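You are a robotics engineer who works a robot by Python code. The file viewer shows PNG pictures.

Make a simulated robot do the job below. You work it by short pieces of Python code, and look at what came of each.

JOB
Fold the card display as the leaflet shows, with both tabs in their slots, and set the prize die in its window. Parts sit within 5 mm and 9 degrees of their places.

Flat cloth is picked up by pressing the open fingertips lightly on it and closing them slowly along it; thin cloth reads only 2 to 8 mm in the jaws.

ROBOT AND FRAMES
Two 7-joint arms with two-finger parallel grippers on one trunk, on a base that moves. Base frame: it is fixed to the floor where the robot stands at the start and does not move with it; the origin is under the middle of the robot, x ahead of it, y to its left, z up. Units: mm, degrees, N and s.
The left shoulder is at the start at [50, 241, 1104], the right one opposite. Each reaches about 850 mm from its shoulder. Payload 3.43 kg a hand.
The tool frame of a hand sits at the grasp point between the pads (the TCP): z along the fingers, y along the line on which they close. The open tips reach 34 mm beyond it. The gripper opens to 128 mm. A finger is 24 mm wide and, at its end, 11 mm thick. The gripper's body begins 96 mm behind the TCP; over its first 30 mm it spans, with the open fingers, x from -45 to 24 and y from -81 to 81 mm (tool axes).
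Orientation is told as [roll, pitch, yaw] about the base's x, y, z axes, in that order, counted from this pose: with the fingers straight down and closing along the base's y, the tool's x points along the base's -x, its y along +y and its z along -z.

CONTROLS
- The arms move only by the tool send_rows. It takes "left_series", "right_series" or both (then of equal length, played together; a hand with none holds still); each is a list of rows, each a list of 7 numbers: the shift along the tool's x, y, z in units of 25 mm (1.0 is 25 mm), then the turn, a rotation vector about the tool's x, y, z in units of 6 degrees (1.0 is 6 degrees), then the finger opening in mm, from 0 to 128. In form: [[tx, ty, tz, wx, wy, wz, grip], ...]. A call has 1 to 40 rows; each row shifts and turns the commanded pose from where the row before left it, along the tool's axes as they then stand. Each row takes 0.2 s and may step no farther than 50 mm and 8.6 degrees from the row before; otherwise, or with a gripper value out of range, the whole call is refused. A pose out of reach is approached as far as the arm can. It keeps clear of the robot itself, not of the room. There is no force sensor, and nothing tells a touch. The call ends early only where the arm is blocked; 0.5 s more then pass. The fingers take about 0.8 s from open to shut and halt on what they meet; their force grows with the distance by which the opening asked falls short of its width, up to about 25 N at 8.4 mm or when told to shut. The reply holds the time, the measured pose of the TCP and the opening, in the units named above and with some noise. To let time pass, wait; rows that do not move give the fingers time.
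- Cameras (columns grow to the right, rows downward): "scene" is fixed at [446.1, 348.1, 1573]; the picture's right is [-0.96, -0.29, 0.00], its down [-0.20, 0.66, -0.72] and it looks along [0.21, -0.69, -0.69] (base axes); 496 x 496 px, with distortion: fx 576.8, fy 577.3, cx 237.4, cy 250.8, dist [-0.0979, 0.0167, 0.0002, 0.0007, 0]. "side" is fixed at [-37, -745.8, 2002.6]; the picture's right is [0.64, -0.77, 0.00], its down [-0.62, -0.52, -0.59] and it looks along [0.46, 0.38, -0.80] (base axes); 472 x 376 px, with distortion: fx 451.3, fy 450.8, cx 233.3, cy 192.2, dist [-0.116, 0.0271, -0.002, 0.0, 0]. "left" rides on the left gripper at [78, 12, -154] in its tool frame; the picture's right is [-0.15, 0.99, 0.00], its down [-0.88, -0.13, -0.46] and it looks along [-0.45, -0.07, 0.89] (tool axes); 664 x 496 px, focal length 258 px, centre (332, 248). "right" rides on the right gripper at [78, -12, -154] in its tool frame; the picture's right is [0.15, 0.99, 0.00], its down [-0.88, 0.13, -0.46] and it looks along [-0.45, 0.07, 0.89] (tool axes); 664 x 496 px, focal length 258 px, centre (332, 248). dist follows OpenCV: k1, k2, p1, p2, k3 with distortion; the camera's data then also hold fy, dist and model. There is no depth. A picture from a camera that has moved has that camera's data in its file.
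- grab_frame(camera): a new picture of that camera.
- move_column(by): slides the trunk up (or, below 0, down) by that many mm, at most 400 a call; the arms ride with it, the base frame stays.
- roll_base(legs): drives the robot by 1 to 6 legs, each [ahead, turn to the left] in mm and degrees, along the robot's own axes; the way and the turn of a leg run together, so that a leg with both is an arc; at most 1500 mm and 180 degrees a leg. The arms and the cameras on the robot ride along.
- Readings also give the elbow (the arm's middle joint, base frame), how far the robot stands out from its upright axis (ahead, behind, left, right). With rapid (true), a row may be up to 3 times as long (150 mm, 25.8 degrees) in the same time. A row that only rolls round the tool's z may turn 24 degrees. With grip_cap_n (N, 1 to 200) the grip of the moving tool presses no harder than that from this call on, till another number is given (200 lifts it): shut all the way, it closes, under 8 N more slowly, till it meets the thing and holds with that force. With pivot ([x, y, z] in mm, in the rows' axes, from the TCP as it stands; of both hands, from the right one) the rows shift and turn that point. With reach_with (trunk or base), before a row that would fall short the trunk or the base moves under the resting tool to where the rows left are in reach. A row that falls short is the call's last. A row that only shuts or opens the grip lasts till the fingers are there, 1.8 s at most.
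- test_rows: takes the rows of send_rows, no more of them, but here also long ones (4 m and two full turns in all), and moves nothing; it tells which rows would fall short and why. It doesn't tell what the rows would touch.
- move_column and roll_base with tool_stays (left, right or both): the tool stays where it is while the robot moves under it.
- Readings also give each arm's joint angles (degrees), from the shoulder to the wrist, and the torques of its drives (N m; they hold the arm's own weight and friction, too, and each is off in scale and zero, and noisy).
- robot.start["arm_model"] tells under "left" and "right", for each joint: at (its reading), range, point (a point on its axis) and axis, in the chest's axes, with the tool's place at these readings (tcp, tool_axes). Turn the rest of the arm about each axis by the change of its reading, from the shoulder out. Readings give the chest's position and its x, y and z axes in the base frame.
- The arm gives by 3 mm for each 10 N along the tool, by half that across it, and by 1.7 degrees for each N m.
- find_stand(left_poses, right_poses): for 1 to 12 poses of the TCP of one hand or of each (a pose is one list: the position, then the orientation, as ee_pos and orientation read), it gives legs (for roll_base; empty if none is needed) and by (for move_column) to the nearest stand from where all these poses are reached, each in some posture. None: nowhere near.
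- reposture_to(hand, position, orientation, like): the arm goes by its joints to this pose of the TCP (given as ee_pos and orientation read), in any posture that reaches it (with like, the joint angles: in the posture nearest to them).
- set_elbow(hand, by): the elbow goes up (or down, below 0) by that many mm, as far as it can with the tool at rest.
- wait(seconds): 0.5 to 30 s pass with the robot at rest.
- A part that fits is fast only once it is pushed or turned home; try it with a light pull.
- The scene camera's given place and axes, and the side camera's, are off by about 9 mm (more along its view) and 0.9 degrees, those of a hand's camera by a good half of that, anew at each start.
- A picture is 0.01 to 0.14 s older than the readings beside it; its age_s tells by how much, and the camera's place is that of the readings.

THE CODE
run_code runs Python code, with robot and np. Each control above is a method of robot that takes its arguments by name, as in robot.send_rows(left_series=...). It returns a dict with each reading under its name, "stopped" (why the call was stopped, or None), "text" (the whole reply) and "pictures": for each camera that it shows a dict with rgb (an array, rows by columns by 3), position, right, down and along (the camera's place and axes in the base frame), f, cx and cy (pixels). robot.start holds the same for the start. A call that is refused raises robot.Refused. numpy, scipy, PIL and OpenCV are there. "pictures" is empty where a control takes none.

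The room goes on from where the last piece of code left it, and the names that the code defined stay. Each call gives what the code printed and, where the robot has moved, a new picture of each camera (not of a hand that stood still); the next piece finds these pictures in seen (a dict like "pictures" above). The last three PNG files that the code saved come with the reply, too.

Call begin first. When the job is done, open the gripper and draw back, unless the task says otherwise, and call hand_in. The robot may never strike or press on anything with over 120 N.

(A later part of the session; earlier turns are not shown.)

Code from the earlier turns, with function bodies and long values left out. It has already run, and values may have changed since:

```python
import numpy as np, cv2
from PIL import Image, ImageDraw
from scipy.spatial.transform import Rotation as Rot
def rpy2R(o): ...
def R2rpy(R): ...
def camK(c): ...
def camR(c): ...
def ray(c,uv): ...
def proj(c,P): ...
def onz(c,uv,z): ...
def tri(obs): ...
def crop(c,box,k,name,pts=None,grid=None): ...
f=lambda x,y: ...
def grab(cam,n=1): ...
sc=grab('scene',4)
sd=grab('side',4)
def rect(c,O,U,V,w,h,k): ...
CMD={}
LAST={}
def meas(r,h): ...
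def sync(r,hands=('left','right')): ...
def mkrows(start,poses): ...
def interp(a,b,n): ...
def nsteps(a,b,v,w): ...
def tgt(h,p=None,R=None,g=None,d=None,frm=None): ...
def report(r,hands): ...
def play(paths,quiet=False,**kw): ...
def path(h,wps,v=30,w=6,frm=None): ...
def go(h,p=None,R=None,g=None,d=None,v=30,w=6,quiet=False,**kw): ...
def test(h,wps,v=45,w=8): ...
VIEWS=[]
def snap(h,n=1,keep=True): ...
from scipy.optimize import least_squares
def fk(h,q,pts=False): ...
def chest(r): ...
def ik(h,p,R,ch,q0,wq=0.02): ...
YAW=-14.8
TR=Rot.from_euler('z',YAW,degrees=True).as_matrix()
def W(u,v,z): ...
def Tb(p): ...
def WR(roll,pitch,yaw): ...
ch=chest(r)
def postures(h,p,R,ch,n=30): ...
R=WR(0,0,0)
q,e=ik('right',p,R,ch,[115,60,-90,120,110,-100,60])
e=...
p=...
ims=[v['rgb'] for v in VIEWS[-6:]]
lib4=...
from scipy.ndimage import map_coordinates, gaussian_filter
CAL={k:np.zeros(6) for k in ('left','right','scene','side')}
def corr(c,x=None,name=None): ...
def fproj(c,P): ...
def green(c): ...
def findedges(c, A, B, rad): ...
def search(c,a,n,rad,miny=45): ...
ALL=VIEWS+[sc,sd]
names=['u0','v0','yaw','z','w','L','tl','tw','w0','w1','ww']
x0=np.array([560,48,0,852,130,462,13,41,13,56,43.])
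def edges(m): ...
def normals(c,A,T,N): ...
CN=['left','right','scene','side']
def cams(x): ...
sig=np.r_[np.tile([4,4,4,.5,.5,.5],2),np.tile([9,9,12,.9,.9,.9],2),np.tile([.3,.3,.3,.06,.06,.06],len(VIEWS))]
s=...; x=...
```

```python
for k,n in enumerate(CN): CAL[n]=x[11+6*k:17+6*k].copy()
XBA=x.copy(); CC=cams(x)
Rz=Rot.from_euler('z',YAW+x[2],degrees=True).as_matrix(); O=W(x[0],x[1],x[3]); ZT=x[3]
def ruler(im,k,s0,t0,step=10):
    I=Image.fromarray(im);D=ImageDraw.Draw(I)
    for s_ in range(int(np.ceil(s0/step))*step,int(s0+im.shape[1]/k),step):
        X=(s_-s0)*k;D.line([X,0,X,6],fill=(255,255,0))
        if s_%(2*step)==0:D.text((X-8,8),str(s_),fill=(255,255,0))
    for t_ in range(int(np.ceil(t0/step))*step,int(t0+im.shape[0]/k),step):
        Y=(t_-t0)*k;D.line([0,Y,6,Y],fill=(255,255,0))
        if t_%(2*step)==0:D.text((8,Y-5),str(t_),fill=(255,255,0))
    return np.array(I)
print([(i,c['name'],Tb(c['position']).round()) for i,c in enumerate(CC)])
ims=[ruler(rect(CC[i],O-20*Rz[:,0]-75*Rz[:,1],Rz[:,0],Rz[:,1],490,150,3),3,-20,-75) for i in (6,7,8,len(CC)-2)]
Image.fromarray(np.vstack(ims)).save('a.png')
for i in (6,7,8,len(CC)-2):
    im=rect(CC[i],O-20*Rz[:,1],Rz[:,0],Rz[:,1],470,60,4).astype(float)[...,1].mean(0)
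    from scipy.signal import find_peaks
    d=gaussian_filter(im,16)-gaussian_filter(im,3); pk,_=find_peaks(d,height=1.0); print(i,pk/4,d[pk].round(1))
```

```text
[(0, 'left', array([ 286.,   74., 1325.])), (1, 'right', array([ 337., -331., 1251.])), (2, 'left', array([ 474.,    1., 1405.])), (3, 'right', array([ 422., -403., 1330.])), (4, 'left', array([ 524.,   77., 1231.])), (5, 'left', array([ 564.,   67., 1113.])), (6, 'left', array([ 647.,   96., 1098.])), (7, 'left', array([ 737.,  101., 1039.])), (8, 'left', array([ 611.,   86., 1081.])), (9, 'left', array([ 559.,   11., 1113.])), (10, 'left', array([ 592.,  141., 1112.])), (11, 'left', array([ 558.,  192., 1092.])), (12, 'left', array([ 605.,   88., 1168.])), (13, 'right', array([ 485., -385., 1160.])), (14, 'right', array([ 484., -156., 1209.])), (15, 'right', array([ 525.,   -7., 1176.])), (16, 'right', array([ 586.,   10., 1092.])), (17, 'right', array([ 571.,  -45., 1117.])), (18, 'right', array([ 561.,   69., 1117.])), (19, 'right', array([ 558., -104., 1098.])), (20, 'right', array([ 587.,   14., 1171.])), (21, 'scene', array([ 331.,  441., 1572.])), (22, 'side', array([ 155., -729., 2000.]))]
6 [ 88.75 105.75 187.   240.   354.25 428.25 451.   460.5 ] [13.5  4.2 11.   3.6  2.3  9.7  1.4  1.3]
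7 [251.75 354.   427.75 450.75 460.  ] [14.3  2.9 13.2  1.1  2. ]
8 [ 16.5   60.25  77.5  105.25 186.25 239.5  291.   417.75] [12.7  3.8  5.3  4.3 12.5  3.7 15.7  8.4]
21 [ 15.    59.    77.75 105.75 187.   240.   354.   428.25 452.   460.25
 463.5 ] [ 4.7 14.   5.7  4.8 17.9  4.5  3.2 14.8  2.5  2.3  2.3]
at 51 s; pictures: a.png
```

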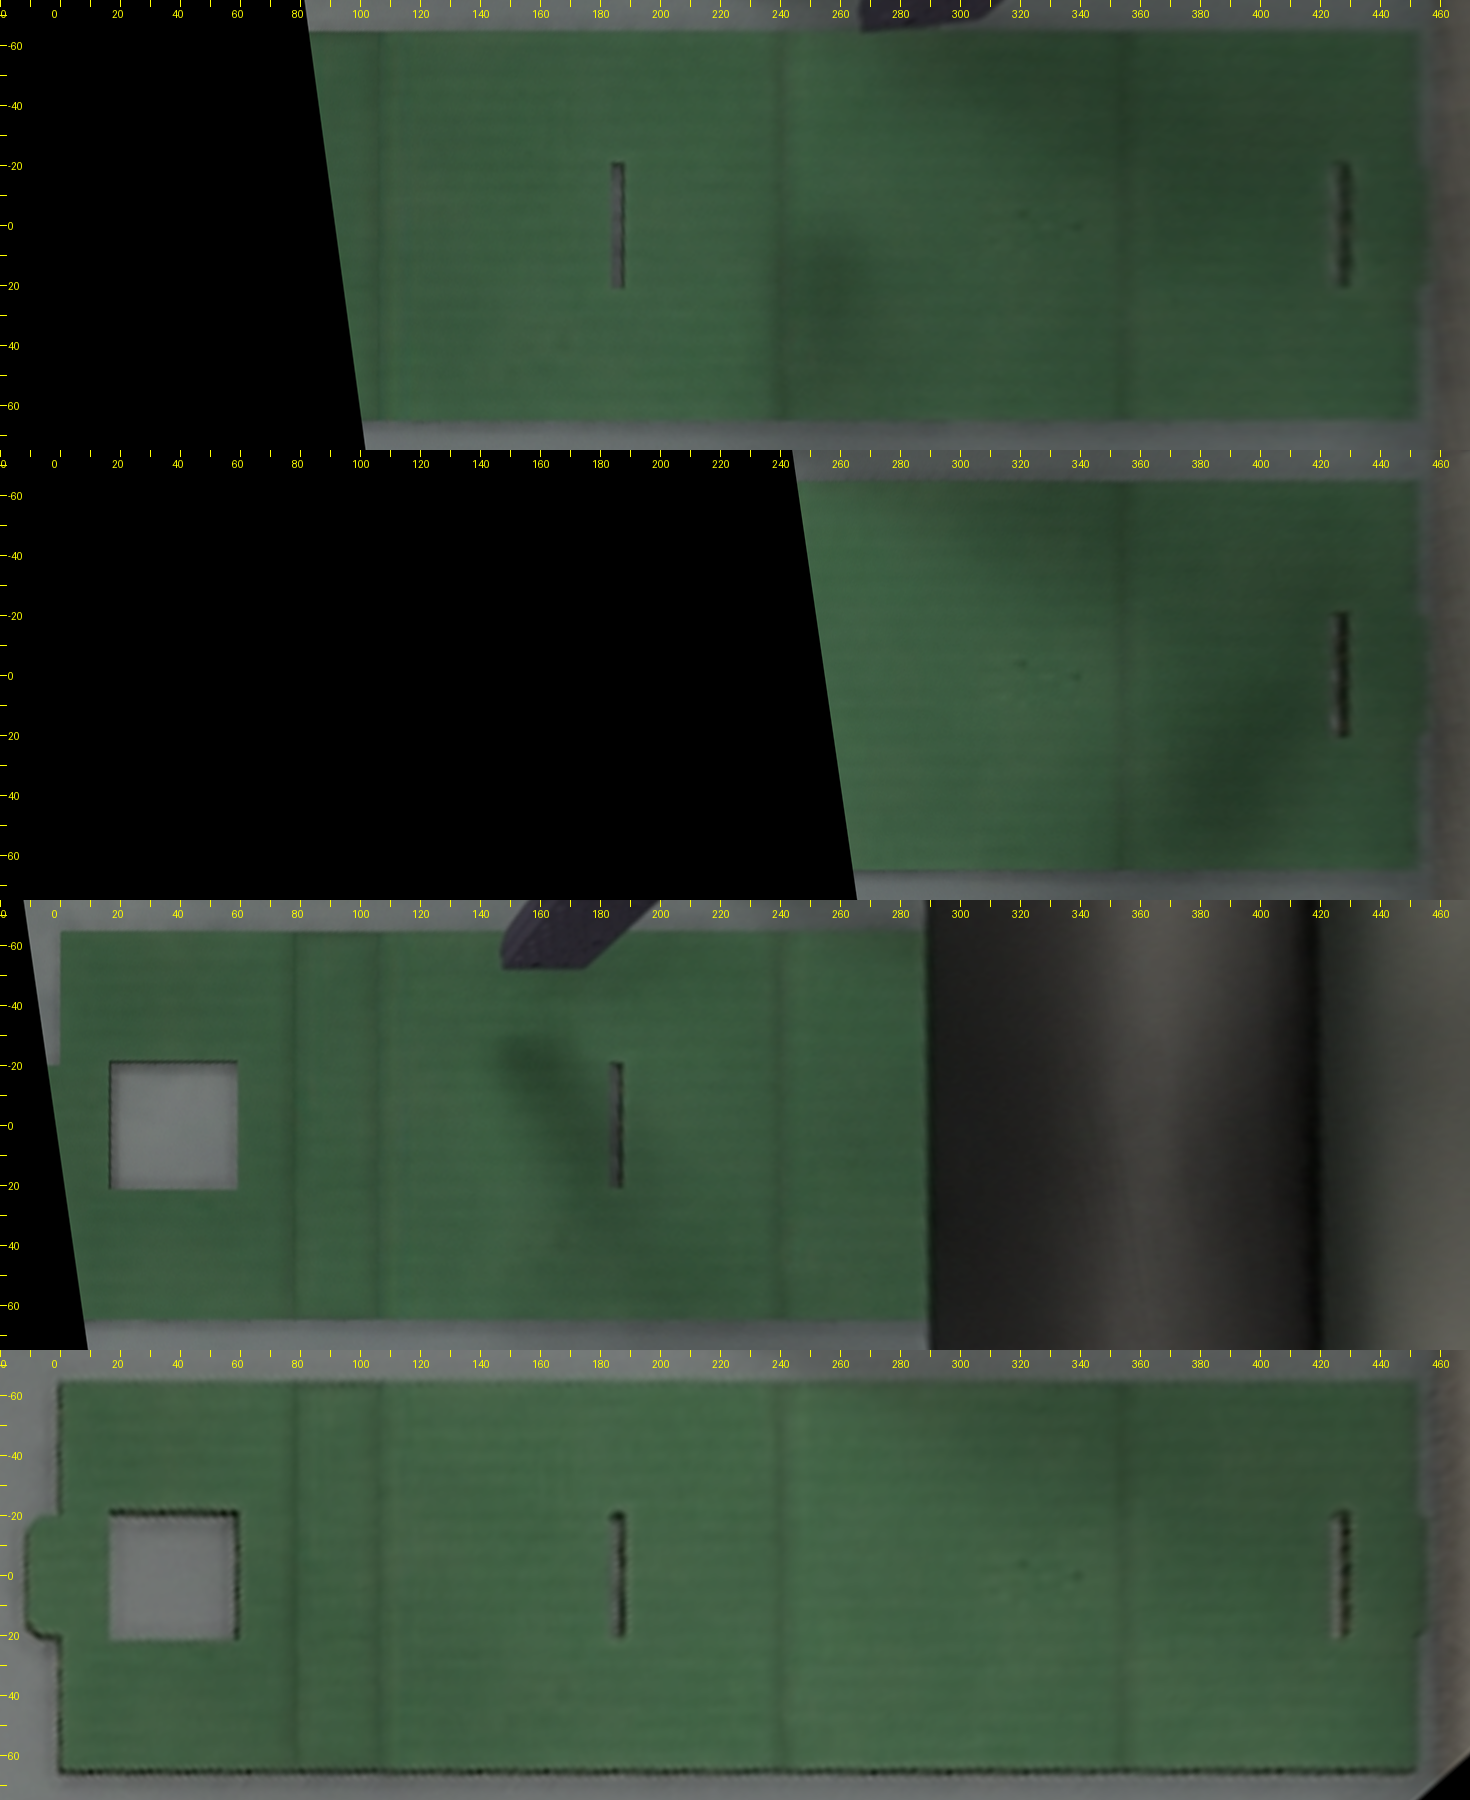

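```python
np.set_printoptions(precision=1,suppress=True)
def top(c,u0,u1,v0,v1,k,z=None,step=10):
    # picture: columns = -v (left of picture is robot's left), rows = -u
    z=ZT if z is None else z
    im=rect(c,W(u1,v1,z),-TR[:,1],-TR[:,0],v1-v0,u1-u0,k)
    I=Image.fromarray(im);D=ImageDraw.Draw(I)
    for v in range(int(np.ceil(v0/step))*step,int(v1),step):
        X=(v1-v)*k;D.line([X,0,X,6],fill=(255,255,0))
        if v%(2*step)==0:D.text((X-8,8),str(v),fill=(255,255,0))
    for u in range(int(np.ceil(u0/step))*step,int(u1),step):
        Y=(u1-u)*k;D.line([0,Y,6,Y],fill=(255,255,0))
        if u%(2*step)==0:D.text((8,Y-5),str(u),fill=(255,255,0))
    return np.array(I)
Image.fromarray(np.vstack([top(CC[i],460,1020,-520,420,1.5,861.5,25) for i in (2,21)])).save('a.png')
def tedge(c,vs,z=861.3):
    out=[]
    for v in vs:
        im=rect(c,W(470,v-4,z),TR[:,0],TR[:,1],60,8,4).astype(float).mean((0,2))
        if im.min()<1: out.append(np.nan); continue
        d=np.gradient(gaussian_filter(im,2)); out.append(470+np.argmax(d)/4)
    return np.array(out)
vs=[-450,-350,-250,-150,-50,50,150]
for i in (4,5,12,13,14,15,20,21): print(i,tedge(CC[i],vs))
```

```text
4 [  nan   nan 496.  495.8 495.2 494.8 494.5]
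5 [  nan   nan   nan 496.2   nan   nan   nan]
12 [  nan   nan 496.5 496.  495.8 495.  494.5]
13 [496.  495.5 495.2 495.  494.5   nan   nan]
14 [496.2 495.8 495.2 494.8 494.5 494.2 493.5]
15 [  nan   nan 496.5 496.  495.5 495.  494.5]
20 [  nan   nan 496.  495.8 495.5 495.  495. ]
21 [525.5 490.  495.8 495.5 495.2 494.8 488.8]
at 51 s; pictures: a.png
```

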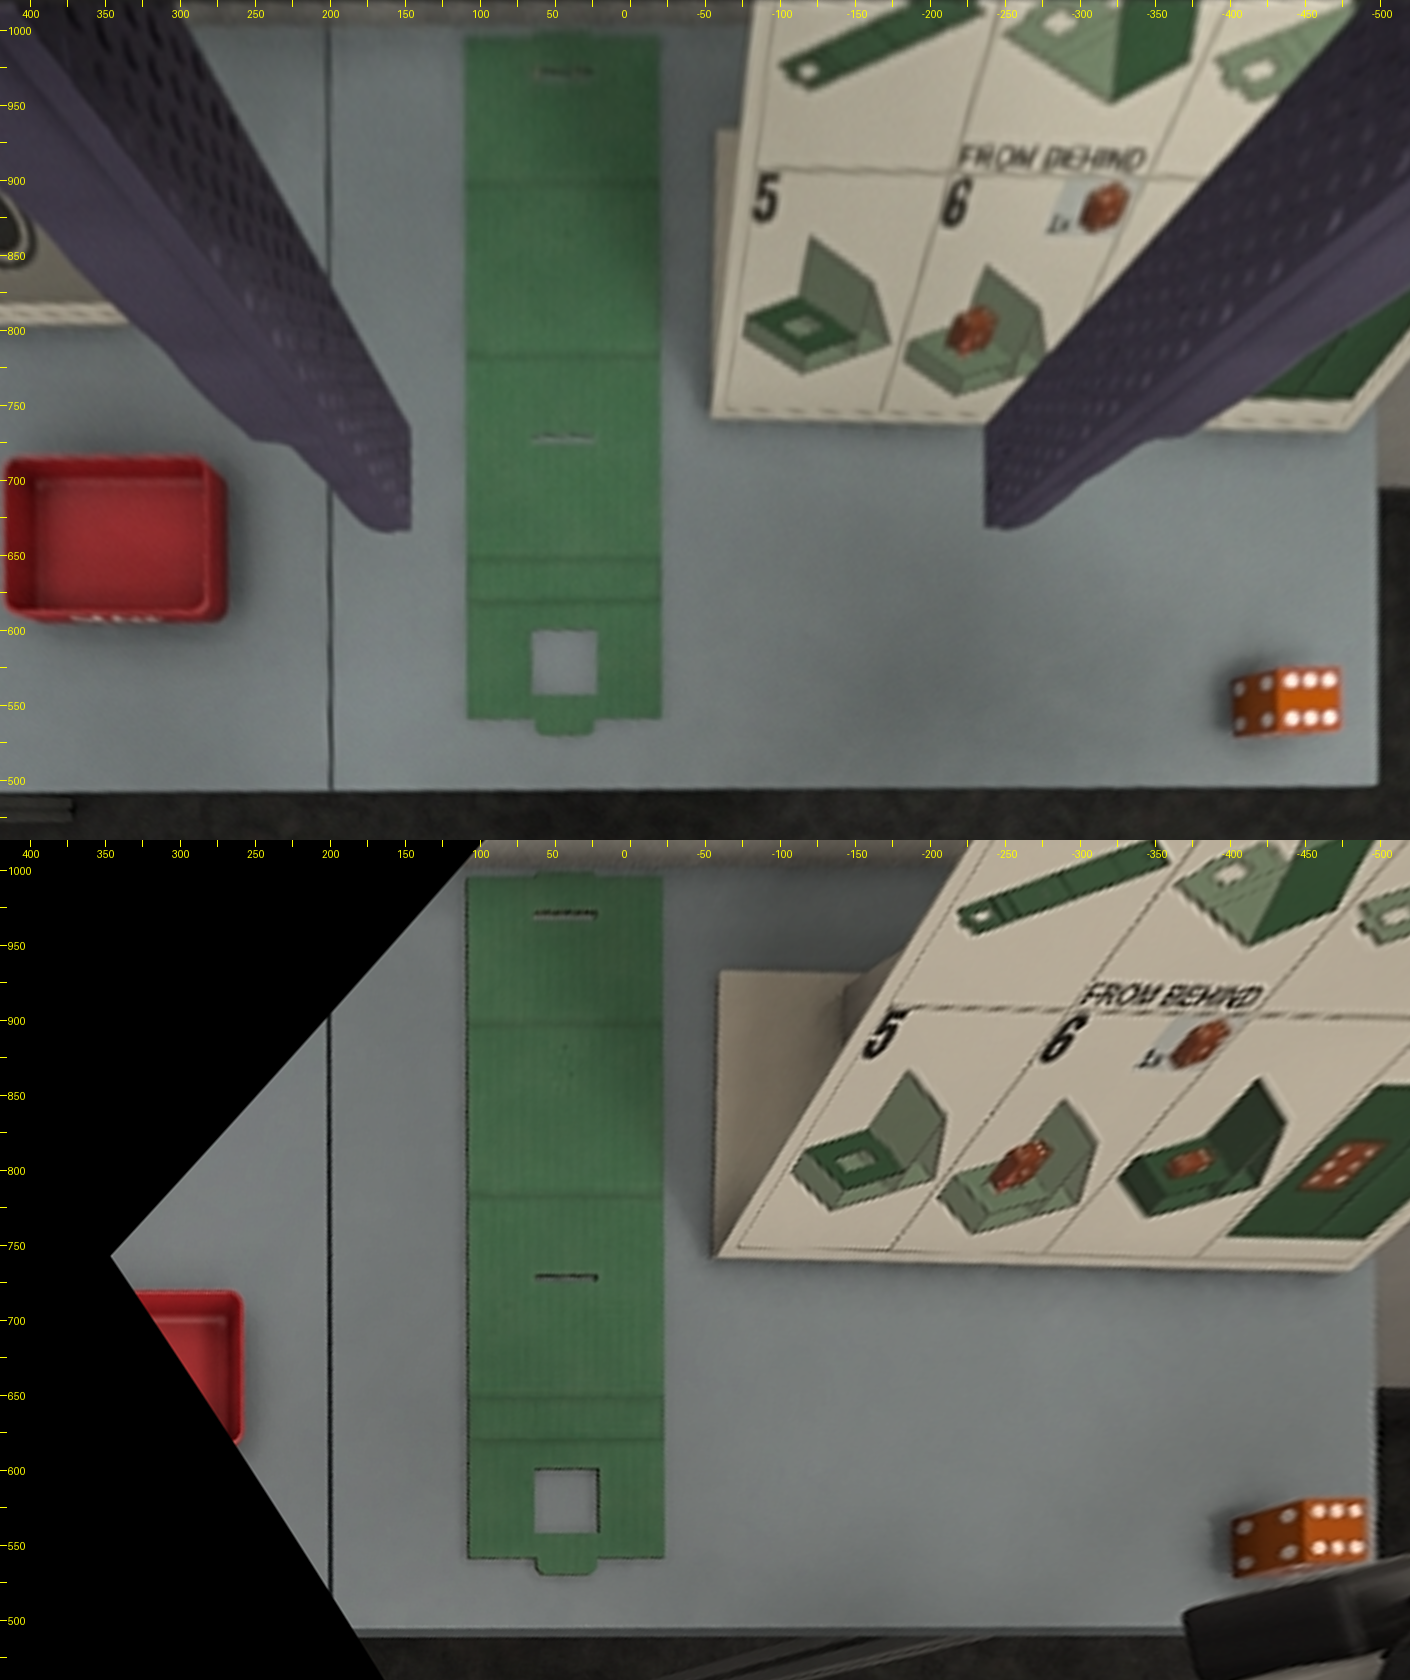

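```python
YAW=-14.6; TR=Rot.from_euler('z',YAW,degrees=True).as_matrix()
print(Tb(O))
def report(r,hands):
    for h in hands:
        p,R=meas(r,h)
        print(h,'T',Tb(p),'grip',r[h+'_grip_width'],'err',Tb(p-CMD[h][0]),'rot',Tb(np.degrees(Rot.from_matrix(R@CMD[h][1].T).as_rotvec())),'q',np.round(r[h+'_joint angles']).astype(int).tolist())
    if r['stopped']: print('STOPPED',r['stopped'])
SP=168
def cardpose(th):
    t=np.radians(th)
    Nu=np.interp(th,[0,50,90],[490,485,525]); Fv=np.interp(th,[0,20,45,70,90],[75,125,146,165,170])
    Nv=Fv-453*np.sin(t)
    return np.array([Nu,Nv]),np.array([np.cos(t),np.sin(t)])
wps=[tgt('right',W(541.2+SP,42,940),WR(0,0,-90),88),tgt('right',W(541.2+SP,42,897),WR(0,0,-90),88)]
DR=[]
for th in range(0,91,5):
    N,d=cardpose(th); P=N+SP*d; DR.append((P,th))
    c_=np.array([741,-59])-N; print(th,N,P,round(c_[0]*d[1]-c_[1]*d[0]-65,1),end=' | ')
    wps.append(tgt('right',W(*P,897),WR(0,0,th-90),88))
print(test('right',wps))
```

```text
[541.2  41.9 864.2]
0 [490.  75.] [658.  75.] 69.0 | 5 [489.5  48. ] [656.9  62.7] 63.5 | 10 [489.   21.3] [654.4  50.5] 57.9 | 15 [488.5  -4.7] [650.8  38.7] 52.8 | 20 [488.  -29.9] [645.9  27.5] 48.8 | 25 [487.5 -62.2] [639.8   8.8] 39.2 | 30 [487.  -93.1] [632.5  -9.1] 32.5 | 35 [ 486.5 -122.2] [624.1 -25.9] 29.2 | 40 [ 486.  -149.4] [614.7 -41.4] 29.7 | 45 [ 485.5 -174.3] [604.3 -55.5] 34.1 | 50 [ 485.  -197.2] [593.  -68.5] 42.3 | 55 [ 490.  -217.5] [586.4 -79.9] 49.7 | 60 [ 495.  -234.9] [579.  -89.4] 60.1 | 65 [ 500.  -249.4] [571.  -97.1] 73.0 | 70 [ 505.  -260.7] [ 562.5 -102.8] 87.8 | 75 [ 510.  -271.3] [ 553.5 -109. ] 103.2 | 80 [ 515.  -278.6] [ 544.2 -113.2] 119.4 | 85 [ 520.  -282.5] [ 534.6 -115.2] 135.7 | 90 [ 525. -283.] [ 525. -115.] 151.0 | every row is in reach
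at 51 s; pictures: scene, side
```

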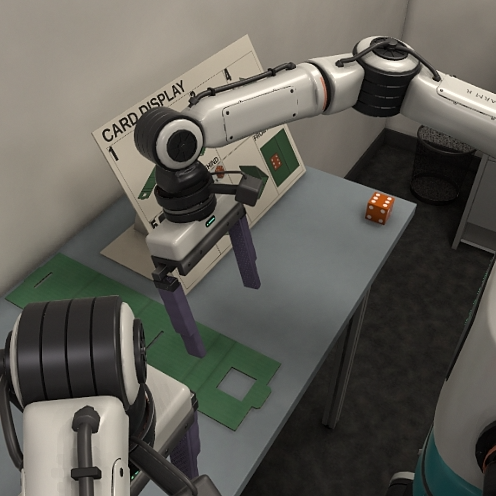

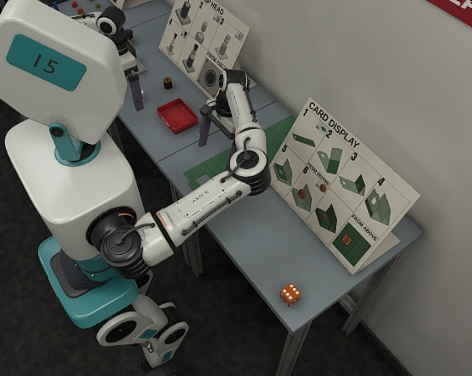

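```python
t=tgt('left',W(470,480,1090),WR(0,0,20)); s=test('left',[t]); print(s)
if s.startswith('every'): play({'left':path('left',[t])})
play({'right':path('right',wps[:1])})
go('right',W(541.2+SP,42,904),v=10)
for z in (902,901,900,899,898,897,896):
    r=go('right',W(541.2+SP,42,z),quiet=True); p,R=meas(r,'right')
    print(z,Tb(p),np.array(r['right_orientation']),r['right_joint torques'])
    if p[2]-z>1.6: break
```

```text
every row is in reach
left T [ 470.2  477.2 1089.8] grip 128.3 err [ 0.2 -2.8 -0.2] rot [0.1 0.1 0.1] q [103, 97, -76, 115, 100, -115, 40]
right T [707.5  41.6 938.6] grip 87.9 err [-1.7 -0.4 -1.4] rot [-0.5  0.3  0.2] q [96, -4, -106, 56, 105, -80, 148]
right T [707.6  41.5 902.5] grip 87.9 err [-1.6 -0.5 -1.5] rot [-0.4 -0.   0.4] q [92, -5, -107, 55, 102, -77, 148]
902 [709.3  41.4 900.7] [   0.    -0.4 -104.2] [10.74, -0.14, 5.91, -1.23, -0.08, 0.11, -0.12]
901 [708.7  42.  899.6] [   0.    -0.4 -104.2] [11.0, -1.14, 5.04, -1.56, -0.05, 0.15, -0.25]
900 [708.5  41.3 899.4] [   0.    -0.4 -104.2] [10.81, -0.85, 5.5, -1.4, -0.07, 0.08, -0.28]
899 [708.9  43.  897.8] [   0.    -0.4 -104.2] [10.86, -1.0, 5.54, -1.73, -0.06, 0.15, -0.23]
898 [708.7  42.3 896.6] [   0.    -0.4 -104.2] [10.9, -0.57, 5.28, -1.1, -0.07, 0.26, -0.18]
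897 [708.7  42.4 896.5] [   0.1   -0.4 -104.2] [10.22, -0.58, 5.09, -1.16, -0.06, 0.29, -0.15]
896 [708.7  42.4 896.5] [   0.1   -0.4 -104.2] [8.98, -0.73, 4.68, -1.41, -0.18, 0.31, -0.23]
at 62 s; pictures: scene, right, left, side
```

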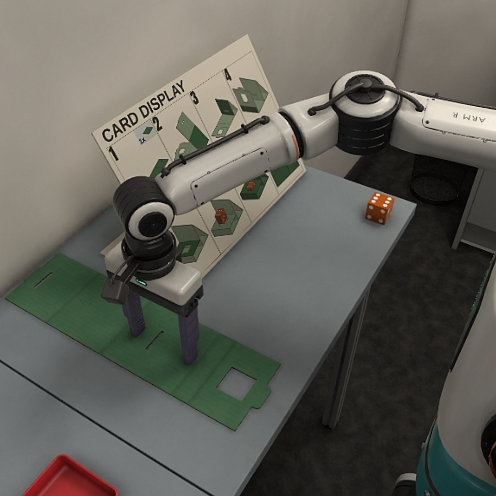

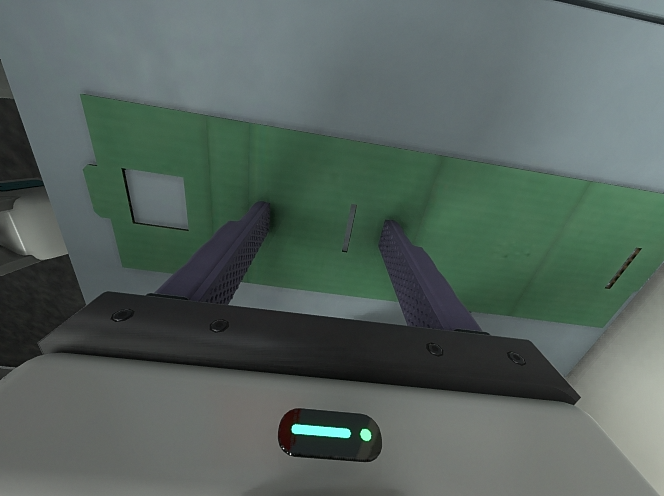

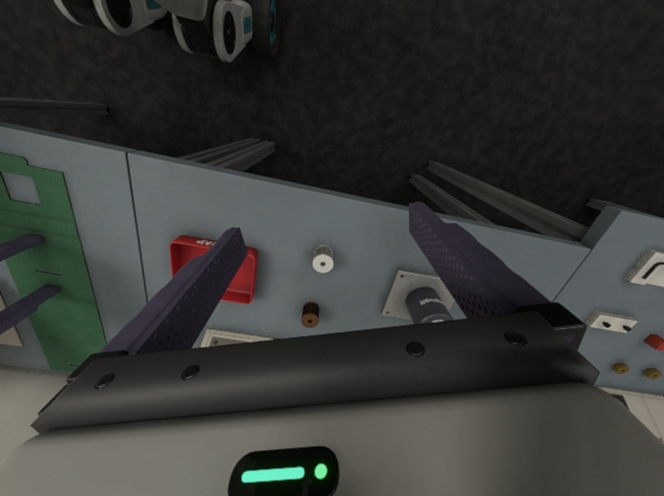

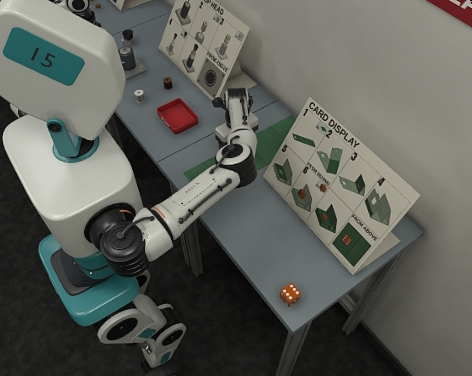

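```python
ZD=895.3
r=go('right',W(541.2+SP-30,48,ZD),v=6); print(r['right_joint torques'])
```

```text
right T [679.9  47.6 896.8] grip 87.2 err [ 0.7 -0.4  1.5] rot [-0.4 -0.   0.2] q [94, -3, -110, 64, 103, -74, 154]
[8.05, -1.63, 4.68, -0.02, 0.55, -0.05, -0.17]
at 63 s; pictures: scene, right, side
```

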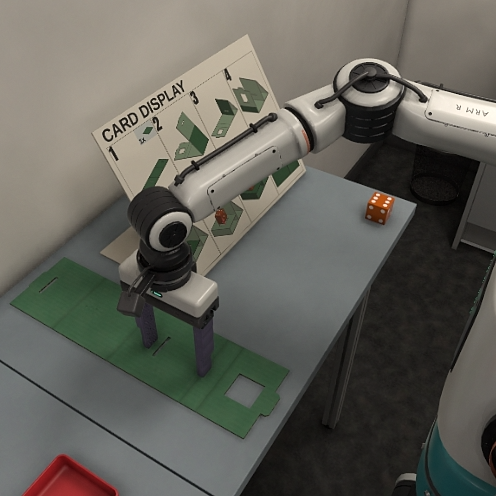

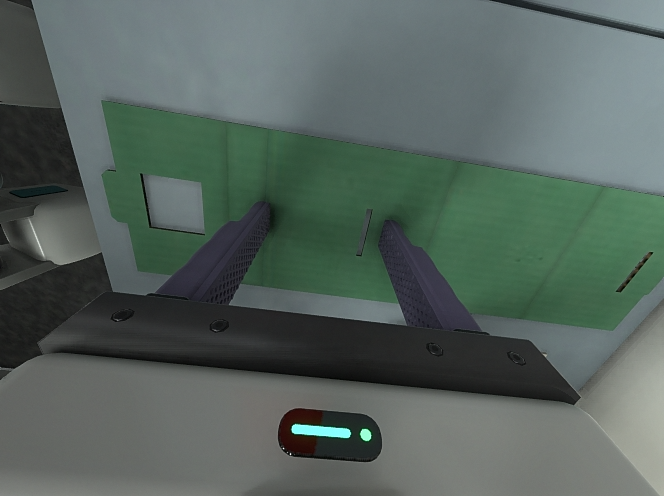

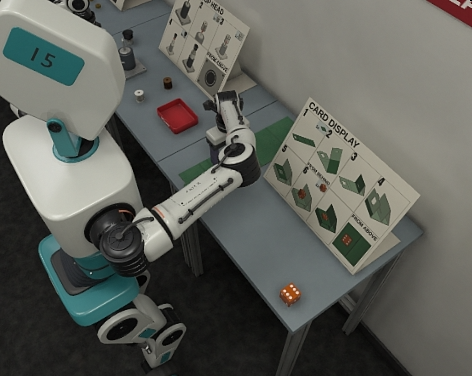

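```python
MD=XBA[:11].copy(); MD[:3]=[541.2,41.9,0]
def shots(*names,n=1):
    out=[]
    for nm in names:
        c=snap(nm,n,keep=False); out.append(corr(c))
    return out
def trackflat(cs,init,rads=(25,12,6,3,2)):
    y=np.array(init,float)
    for rad in rads:
        m=MD.copy();m[:3]=y;A,T,N=edges(m);obs=[]
        for c in cs:
            a,n=normals(c,A,T,N); d=search(c,a,n,rad,miny=15); ok=~np.isnan(d)
            obs.append((ok,(a+n*np.nan_to_num(d)[:,None])[ok],n[ok]))
        def res(y):
            m=MD.copy();m[:3]=y;A,_,_=edges(m)
            return np.concatenate([((fproj(c,A[ok])-mm)*n).sum(1) for c,(ok,mm,n) in zip(cs,obs)])
        s=least_squares(res,y,loss='cauchy',f_scale=max(.5,rad/3)); y=s.x
    print('card',y.round(2),'n',len(s.fun),'med',np.median(np.abs(s.fun)).round(2))
    return y
def rel(y,h='right'):
    p=Tb(meas(LAST['r'],h)[0])[:2]-y[:2]; t=np.radians(y[2]); return np.array([p[0]*np.cos(t)+p[1]*np.sin(t),-p[0]*np.sin(t)+p[1]*np.cos(t)])
CY=trackflat(shots('right','scene'),[523,46,0]); print(rel(CY))
ZD=894.3
go('right',W(541.2+SP-30,48,ZD))
r=go('right',W(541.2+SP-50,62,ZD),v=3); print(r['right_joint torques'])
CY=trackflat(shots('right','scene'),CY+[-18,12,0]); print(rel(CY))
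```

```text
card [525.3  43.8  -0.1] n 250 med 0.55
[154.5   4.1]
right T [679.4  47.8 896.7] grip 87.2 err [ 0.2 -0.2  2.4] rot [-0.4 -0.   0.2] q [94, -3, -110, 64, 102, -74, 154]
right T [659.2  60.2 896.8] grip 87.5 err [ 0.  -1.8  2.5] rot [-0.4 -0.1  0.1] q [94, -4, -109, 67, 102, -74, 159]
[6.67, -1.52, 4.28, 0.4, 0.69, 0.35, -0.24]
card [510.4  57.3  -0.3] n 249 med 0.25
[148.8   3.6]
at 66 s; pictures: scene, right, side
```

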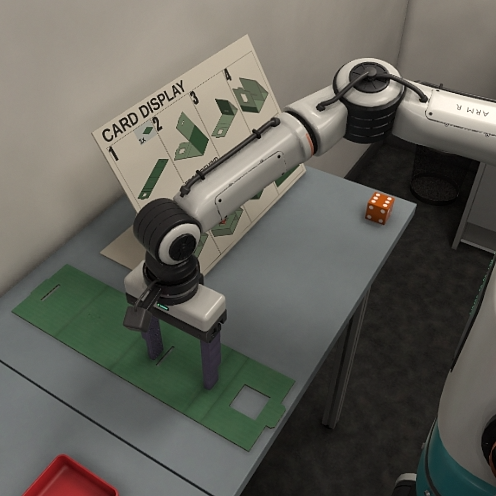

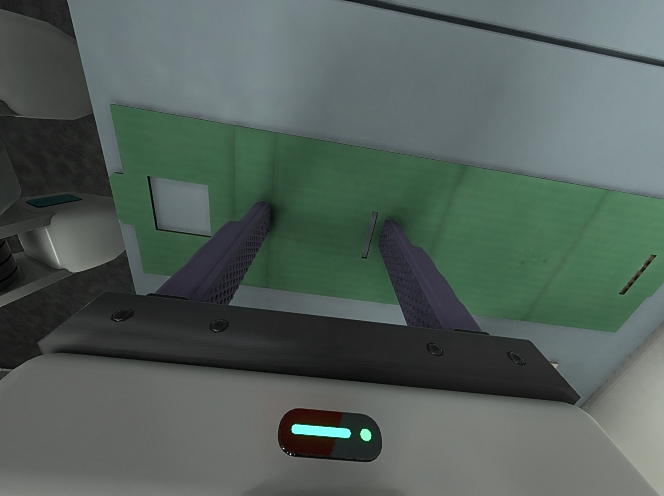

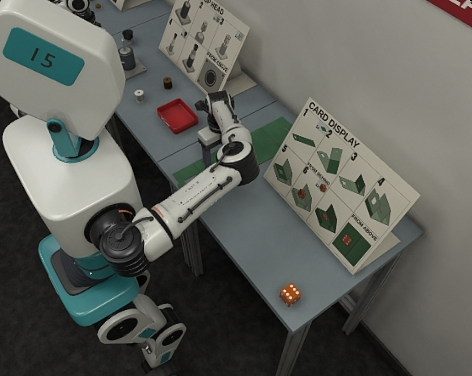

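```python
def Rz2(a): a=np.radians(a); return np.array([[np.cos(a),-np.sin(a)],[np.sin(a),np.cos(a)]])
def replace(sp,t=0):
    go('right',d=[0,0,12],quiet=True)
    P=CY[:2]+Rz2(CY[2])@[sp,t]
    go('right',W(*P,906),WR(0,0,CY[2]-90),quiet=True); go('right',W(*P,ZD),v=4)
def dragto(y,v=5,w=1.5):
    global CY
    c=CMD['right']; p=Tb(c[0]); dth=y[2]-CY[2]
    P=np.array(y[:2])+Rz2(dth)@(p[:2]-CY[:2])
    R=Rot.from_euler('z',dth,degrees=True).as_matrix()@c[1]
    r=go('right',W(*P,ZD),R,v=v,w=w,quiet=True)
    CY=trackflat(shots('right','scene'),y); print('  want',np.array(y),'rel',rel(CY),'z',r['right_ee_pos'][2],'tq',r['right_joint torques'][0],r['right_joint angles'][6])
    return np.abs(CY-y)
ZD=894.8
replace(178)
for th in (3,8,13,18):
    N,d=cardpose(th); e=dragto([*N,th])
    if e[2]>3 or e[:2].max()>12: break
```

```text
right T [688.2  57.4 896.9] grip 87.9 err [-0.1  1.   2.1] rot [-0.3  0.1 -0. ] q [92, -6, -108, 59, 102, -76, 153]
card [492.2  60.3   1.6] n 253 med 0.31
  want [489.7  58.8   3. ] rel [175.2   2.6] z 896.8 tq 8.13 154.1
card [488.   44.1   5.3] n 261 med 0.53
  want [489.2  32.    8. ] rel [174.3   1.4] z 897.2 tq 8.31 149.1
at 71 s; pictures: scene, right, side
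```

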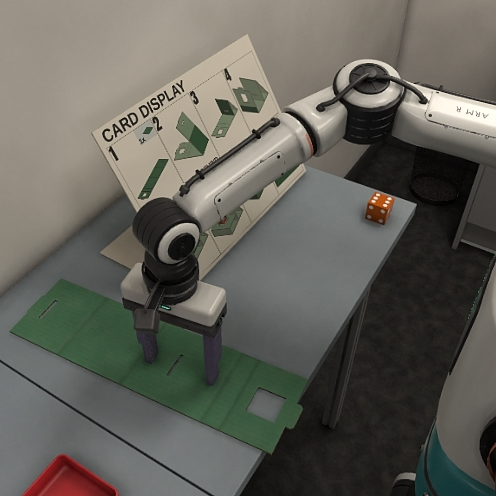

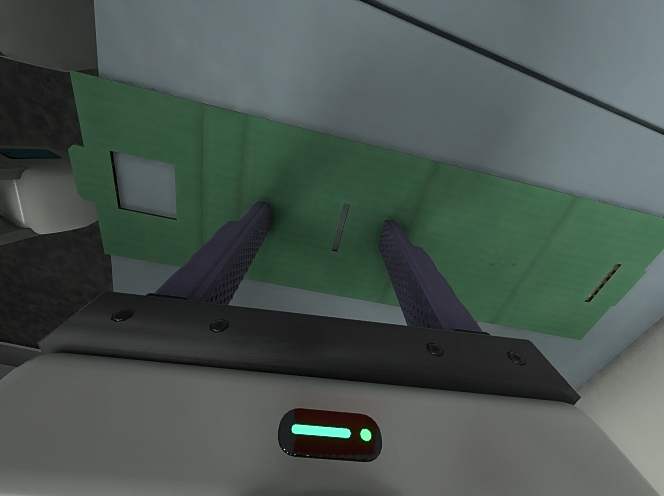

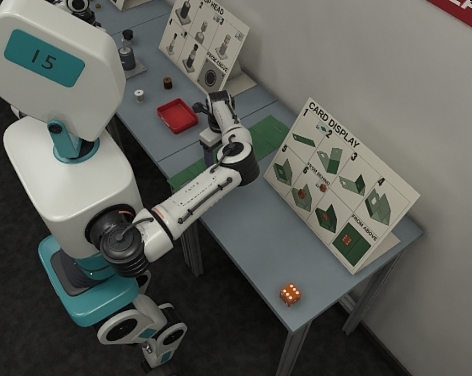

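```python
def handyaw(): return R2rpy(CMD['right'][1])[2]-YAW+90
def clear(y):
    c_=np.array([741,-59])-y[:2]; t=np.radians(y[2])
    return c_[0]*np.sin(t)-c_[1]*np.cos(t)-65, y[1]+456*np.sin(t)+65*np.cos(t)
def dragto(y,gain=1.4,v=5,w=1.5):
    global CY
    c=CMD['right']; p=Tb(c[0]); dth=y[2]-CY[2]
    P=np.array(y[:2])+Rz2(dth)@(p[:2]-CY[:2])
    R=Rot.from_euler('z',dth*gain,degrees=True).as_matrix()@c[1]
    r=go('right',W(*P,ZD),R,v=v,w=w,quiet=True)
    CY=trackflat(shots('right','scene'),y); print('  want',np.array(y),'rel',rel(CY),'z',r['right_ee_pos'][2],'tq',r['right_joint torques'][0],'hy',round(handyaw(),1),'clear',np.round(clear(CY)))
    return np.abs(CY-y)
for i in range(8):
    if abs(handyaw()-CY[2])>14 or abs(rel(CY)[0]-175)>15: replace(178)
    th=CY[2]+5
    N,d=cardpose(th); e=dragto([*N,th])
    if e[2]>4 or e[:2].max()>15 or clear(CY)[0]<15 or clear(CY)[1]>205: break
```

```text
card [488.5  26.6   9.1] n 263 med 0.29
  want [489.   19.7  10.3] rel [174.7  -2. ] z 896.9 tq 8.63 hy 16.4 clear [ 59. 163.]
card [490.1   5.5  13.1] n 265 med 0.39
  want [488.6   0.2  14. ] rel [171.4  -2.9] z 897.1 tq 8.35 hy 23.4 clear [ 55. 172.]
card [488.3 -18.7  18. ] n 262 med 0.18
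  want [488.2 -20.4  18.1] rel [170.2  -5.3] z 896.6 tq 8.31 hy 30.4 clear [ 51. 184.]
card [488.4 -46.5  22.9] n 260 med 0.23
  want [487.7 -49.7  23. ] rel [168.7  -7.6] z 897.0 tq 8.31 hy 37.4 clear [ 45. 191.]
right T [650.4  22.9 896.8] grip 87.6 err [-1.9  0.2  2. ] rot [-0.2 -0.1  0.2] q [96, 4, -109, 77, 100, -73, 138]
card [488.  -75.2  26.9] n 266 med 0.64
  want [487.2 -80.3  27.9] rel [173.3   1.4] z 897.6 tq 8.06 hy 29.9 clear [ 35. 189.]
card [487.6 -97.7  31. ] n 267 med 0.26
  want [ 486.8 -104.1   31.9] rel [171.9  -3.3] z 896.8 tq 8.39 hy 36.9 clear [ 32. 193.]
card [ 486.3 -119.8   34.6] n 263 med 0.24
  want [ 486.4 -127.8   36. ] rel [166.1  -4.2] z 897.6 tq 8.36 hy 43.9 clear [ 30. 193.]
card [ 486.8 -138.4   38.1] n 259 med 0.16
  want [ 486.  -147.2   39.6] rel [161.4  -7.5] z 898.3 tq 8.02 hy 50.9 clear [ 30. 194.]
at 84 s; pictures: scene, right, side
```

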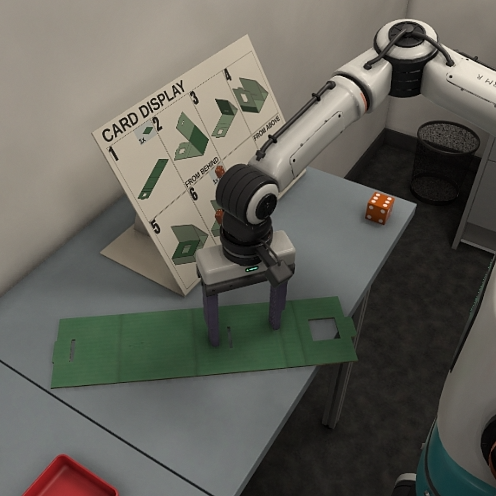

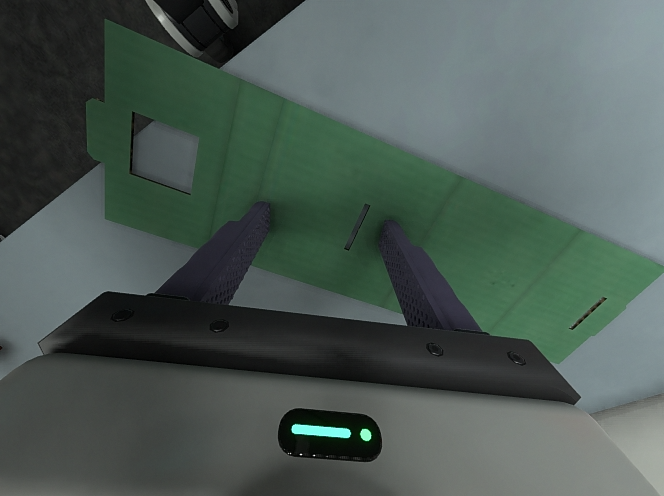

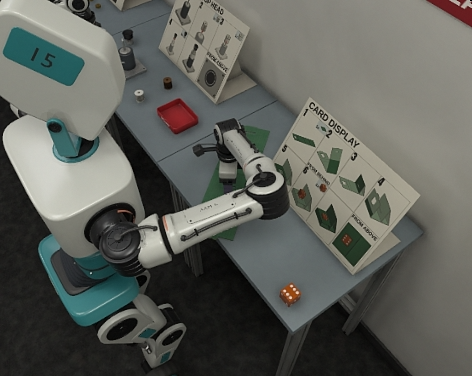

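```python
for i in range(16):
    if abs(handyaw()-CY[2])>12 or abs(rel(CY)[0]-175)>12 or rel(CY)[1]>6: replace(178,-6)
    th=min(CY[2]+5,90)
    N,d=cardpose(th); e=dragto([*N,th])
    if e[2]>4 or e[:2].max()>15 or clear(CY)[0]<15 or clear(CY)[1]>205: break
    if th==90 and e[2]<.7 and e[0]<2: break
```

```text
right T [629.4 -33.2 896.7] grip 87.6 err [-1.1  0.   1.9] rot [-0.  -0.   0.4] q [98, 15, -111, 91, 98, -71, 126]
card [ 484.5 -156.6   41.2] n 262 med 0.18
  want [ 485.7 -165.3   43.1] rel [173.7  -6.1] z 896.7 tq 8.37 hy 45.1 clear [ 30. 192.]
card [ 484.6 -173.6   44.8] n 265 med 0.17
  want [ 485.4 -179.9   46.2] rel [170.4  -7.5] z 897.1 tq 7.94 hy 52.1 clear [ 34. 194.]
card [ 485.7 -190.2   48.9] n 264 med 0.26
  want [ 485.  -196.3   49.8] rel [163.9  -7.5] z 898.2 tq 8.03 hy 59.1 clear [ 41. 196.]
card [ 487.3 -204.8   52.4] n 259 med 0.17
  want [ 488.9 -213.4   53.9] rel [157.9 -10.3] z 897.5 tq 7.48 hy 66.1 clear [ 47. 196.]
right T [599.9 -67.8 898. ] grip 88.0 err [-0.9 -0.4  3.2] rot [-0.1 -0.   0.1] q [99, 22, -112, 102, 95, -71, 115]
card [ 488.9 -218.6   55.1] n 260 med 0.29
  want [ 492.4 -226.1   57.4] rel [176.3  -4.4] z 896.5 tq 7.71 hy 59.4 clear [ 50. 193.]
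card [ 490.3 -228.1   58.1] n 263 med 0.2
  want [ 495.1 -235.2   60.1] rel [170.3  -7.7] z 896.7 tq 7.66 hy 66.4 clear [ 59. 194.]
card [ 494.3 -238.9   61.3] n 261 med 0.14
  want [ 498.1 -244.4   63.1] rel [168.7  -7.8] z 898.1 tq 7.31 hy 73.4 clear [ 65. 192.]
right T [584.3 -86.3 897.4] grip 87.8 err [-0.7 -0.7  2.6] rot [-0.  -0.1  0.2] q [99, 26, -112, 108, 93, -71, 108]
card [ 497.6 -246.9   63.9] n 260 med 0.12
  want [ 501.3 -252.6   66.3] rel [176.3  -4.4] z 897.4 tq 7.72 hy 68.3 clear [ 71. 191.]
card [ 498.7 -254.5   66.3] n 266 med 0.18
  want [ 503.9 -258.5   68.9] rel [173.5  -3.5] z 896.4 tq 7.34 hy 75.3 clear [ 78. 189.]
card [ 503.6 -260.3   69.9] n 253 med 0.25
  want [ 506.3 -263.8   71.3] rel [171.   -2.7] z 897.1 tq 6.92 hy 82.3 clear [ 89. 190.]
right T [570.5 -93.8 896.5] grip 87.6 err [-0.1  1.4  1.7] rot [-0.3 -0.1  0.2] q [101, 28, -113, 112, 92, -70, 101]
card [ 504.2 -267.3   72.3] n 263 med 0.34
  want [ 509.9 -271.1   74.9] rel [177.1  -5.8] z 896.4 tq 6.88 hy 76.9 clear [ 97. 187.]
card [ 505.7 -270.9   74.8] n 254 med 0.36
  want [ 512.3 -275.2   77.3] rel [175.6  -5.4] z 897.3 tq 6.63 hy 83.9 clear [106. 186.]
card [ 510.8 -275.5   78.2] n 249 med 0.22
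  want [ 514.8 -278.4   79.8] rel [173.7  -5.1] z 897.9 tq 6.5 hy 90.9 clear [116. 184.]
right T [ 552.4 -101.8  897. ] grip 87.5 err [-0.6  0.6  2.2] rot [-0.2  0.1  0.5] q [100, 30, -113, 116, 90, -70, 95]
card [ 510.7 -278.8   80.8] n 250 med 0.31
  want [ 518.2 -281.5   83.2] rel [176.9  -6.3] z 897.4 tq 6.77 hy 85.2 clear [127. 182.]
card [ 515.1 -282.8   83.3] n 255 med 0.37
  want [ 520.8 -282.8   85.8] rel [178.3  -5.5] z 896.7 tq 6.7 hy 92.2 clear [133. 178.]
card [ 519.2 -283.1   87. ] n 249 med 0.23
  want [ 523.3 -283.2   88.3] rel [178.5  -4.4] z 897.2 tq 6.59 hy 99.2 clear [145. 176.]
at 119 s; pictures: scene, right, side
```

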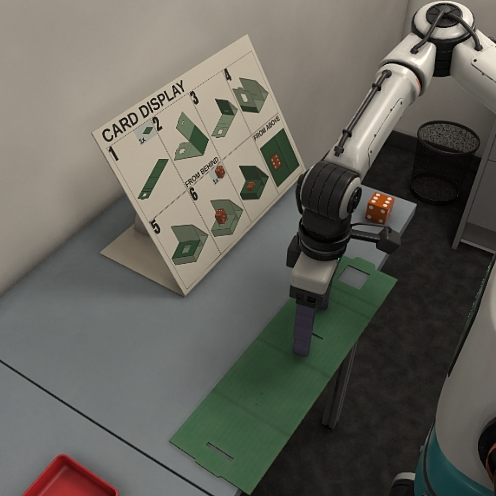

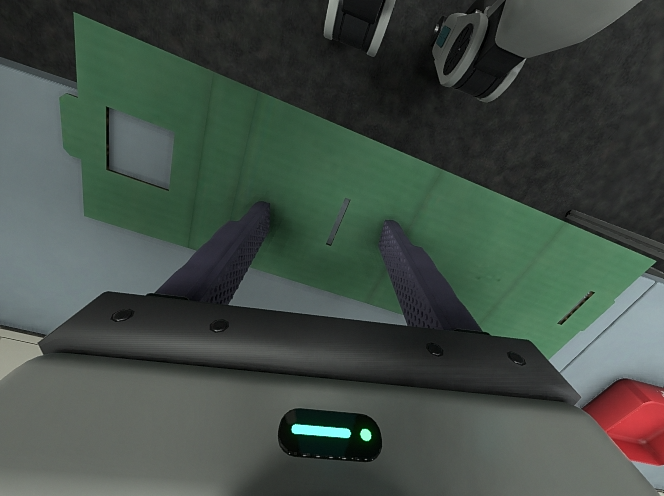

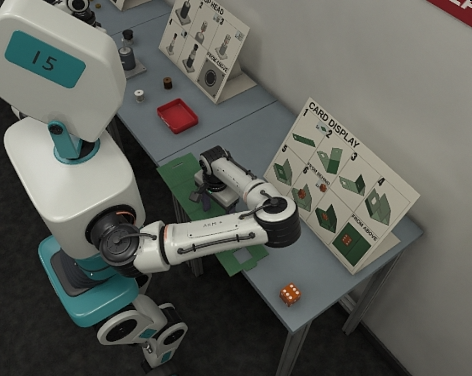

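```python
replace(178,-8)
for i in range(4):
    e=dragto([523,-283,90],gain=1.7)
    if e[2]<.3 and e[0]<1.5: break
go('right',W(540,-110,930),WR(0,0,0),v=10)
c1=shots('right','scene',n=2)
CY=trackflat(c1,CY)
go('right',W(560,40,930),WR(0,0,0))
c2=shots('right',n=2)
CY=trackflat(c2,CY); CY=trackflat(c1+c2,CY)
crop(c2[0],(100,60,560,300),3,'a.png',grid=20)
```

```text
right T [ 536.6 -104.6  898.6] grip 88.0 err [0.1 1.2 3.8] rot [-0.1  0.2  0.3] q [102, 31, -114, 120, 90, -69, 89]
card [ 524.1 -282.1   89.7] n 239 med 0.15
  want [ 523 -283   90] rel [177.7  -7. ] z 896.4 tq 6.6 hy 92.1 clear [151. 174.]
right T [ 539.2 -109.3  929.9] grip 88.0 err [-0.8  0.7 -0.1] rot [-0.5  0.1  0.3] q [105, 32, -111, 120, 95, -73, 84]
card [ 522.3 -282.6   89.8] n 254 med 0.36
right T [558.5  40.4 927.7] grip 88.0 err [-1.5  0.4 -2.3] rot [-0.7  0.2  0.2] q [100, 4, -106, 96, 99, -75, 89]
card [ 523.8 -281.    89.8] n 86 med 0.1
card [ 522.8 -282.4   89.7] n 341 med 0.46
at 126 s; pictures: scene, right, side, a.png
```

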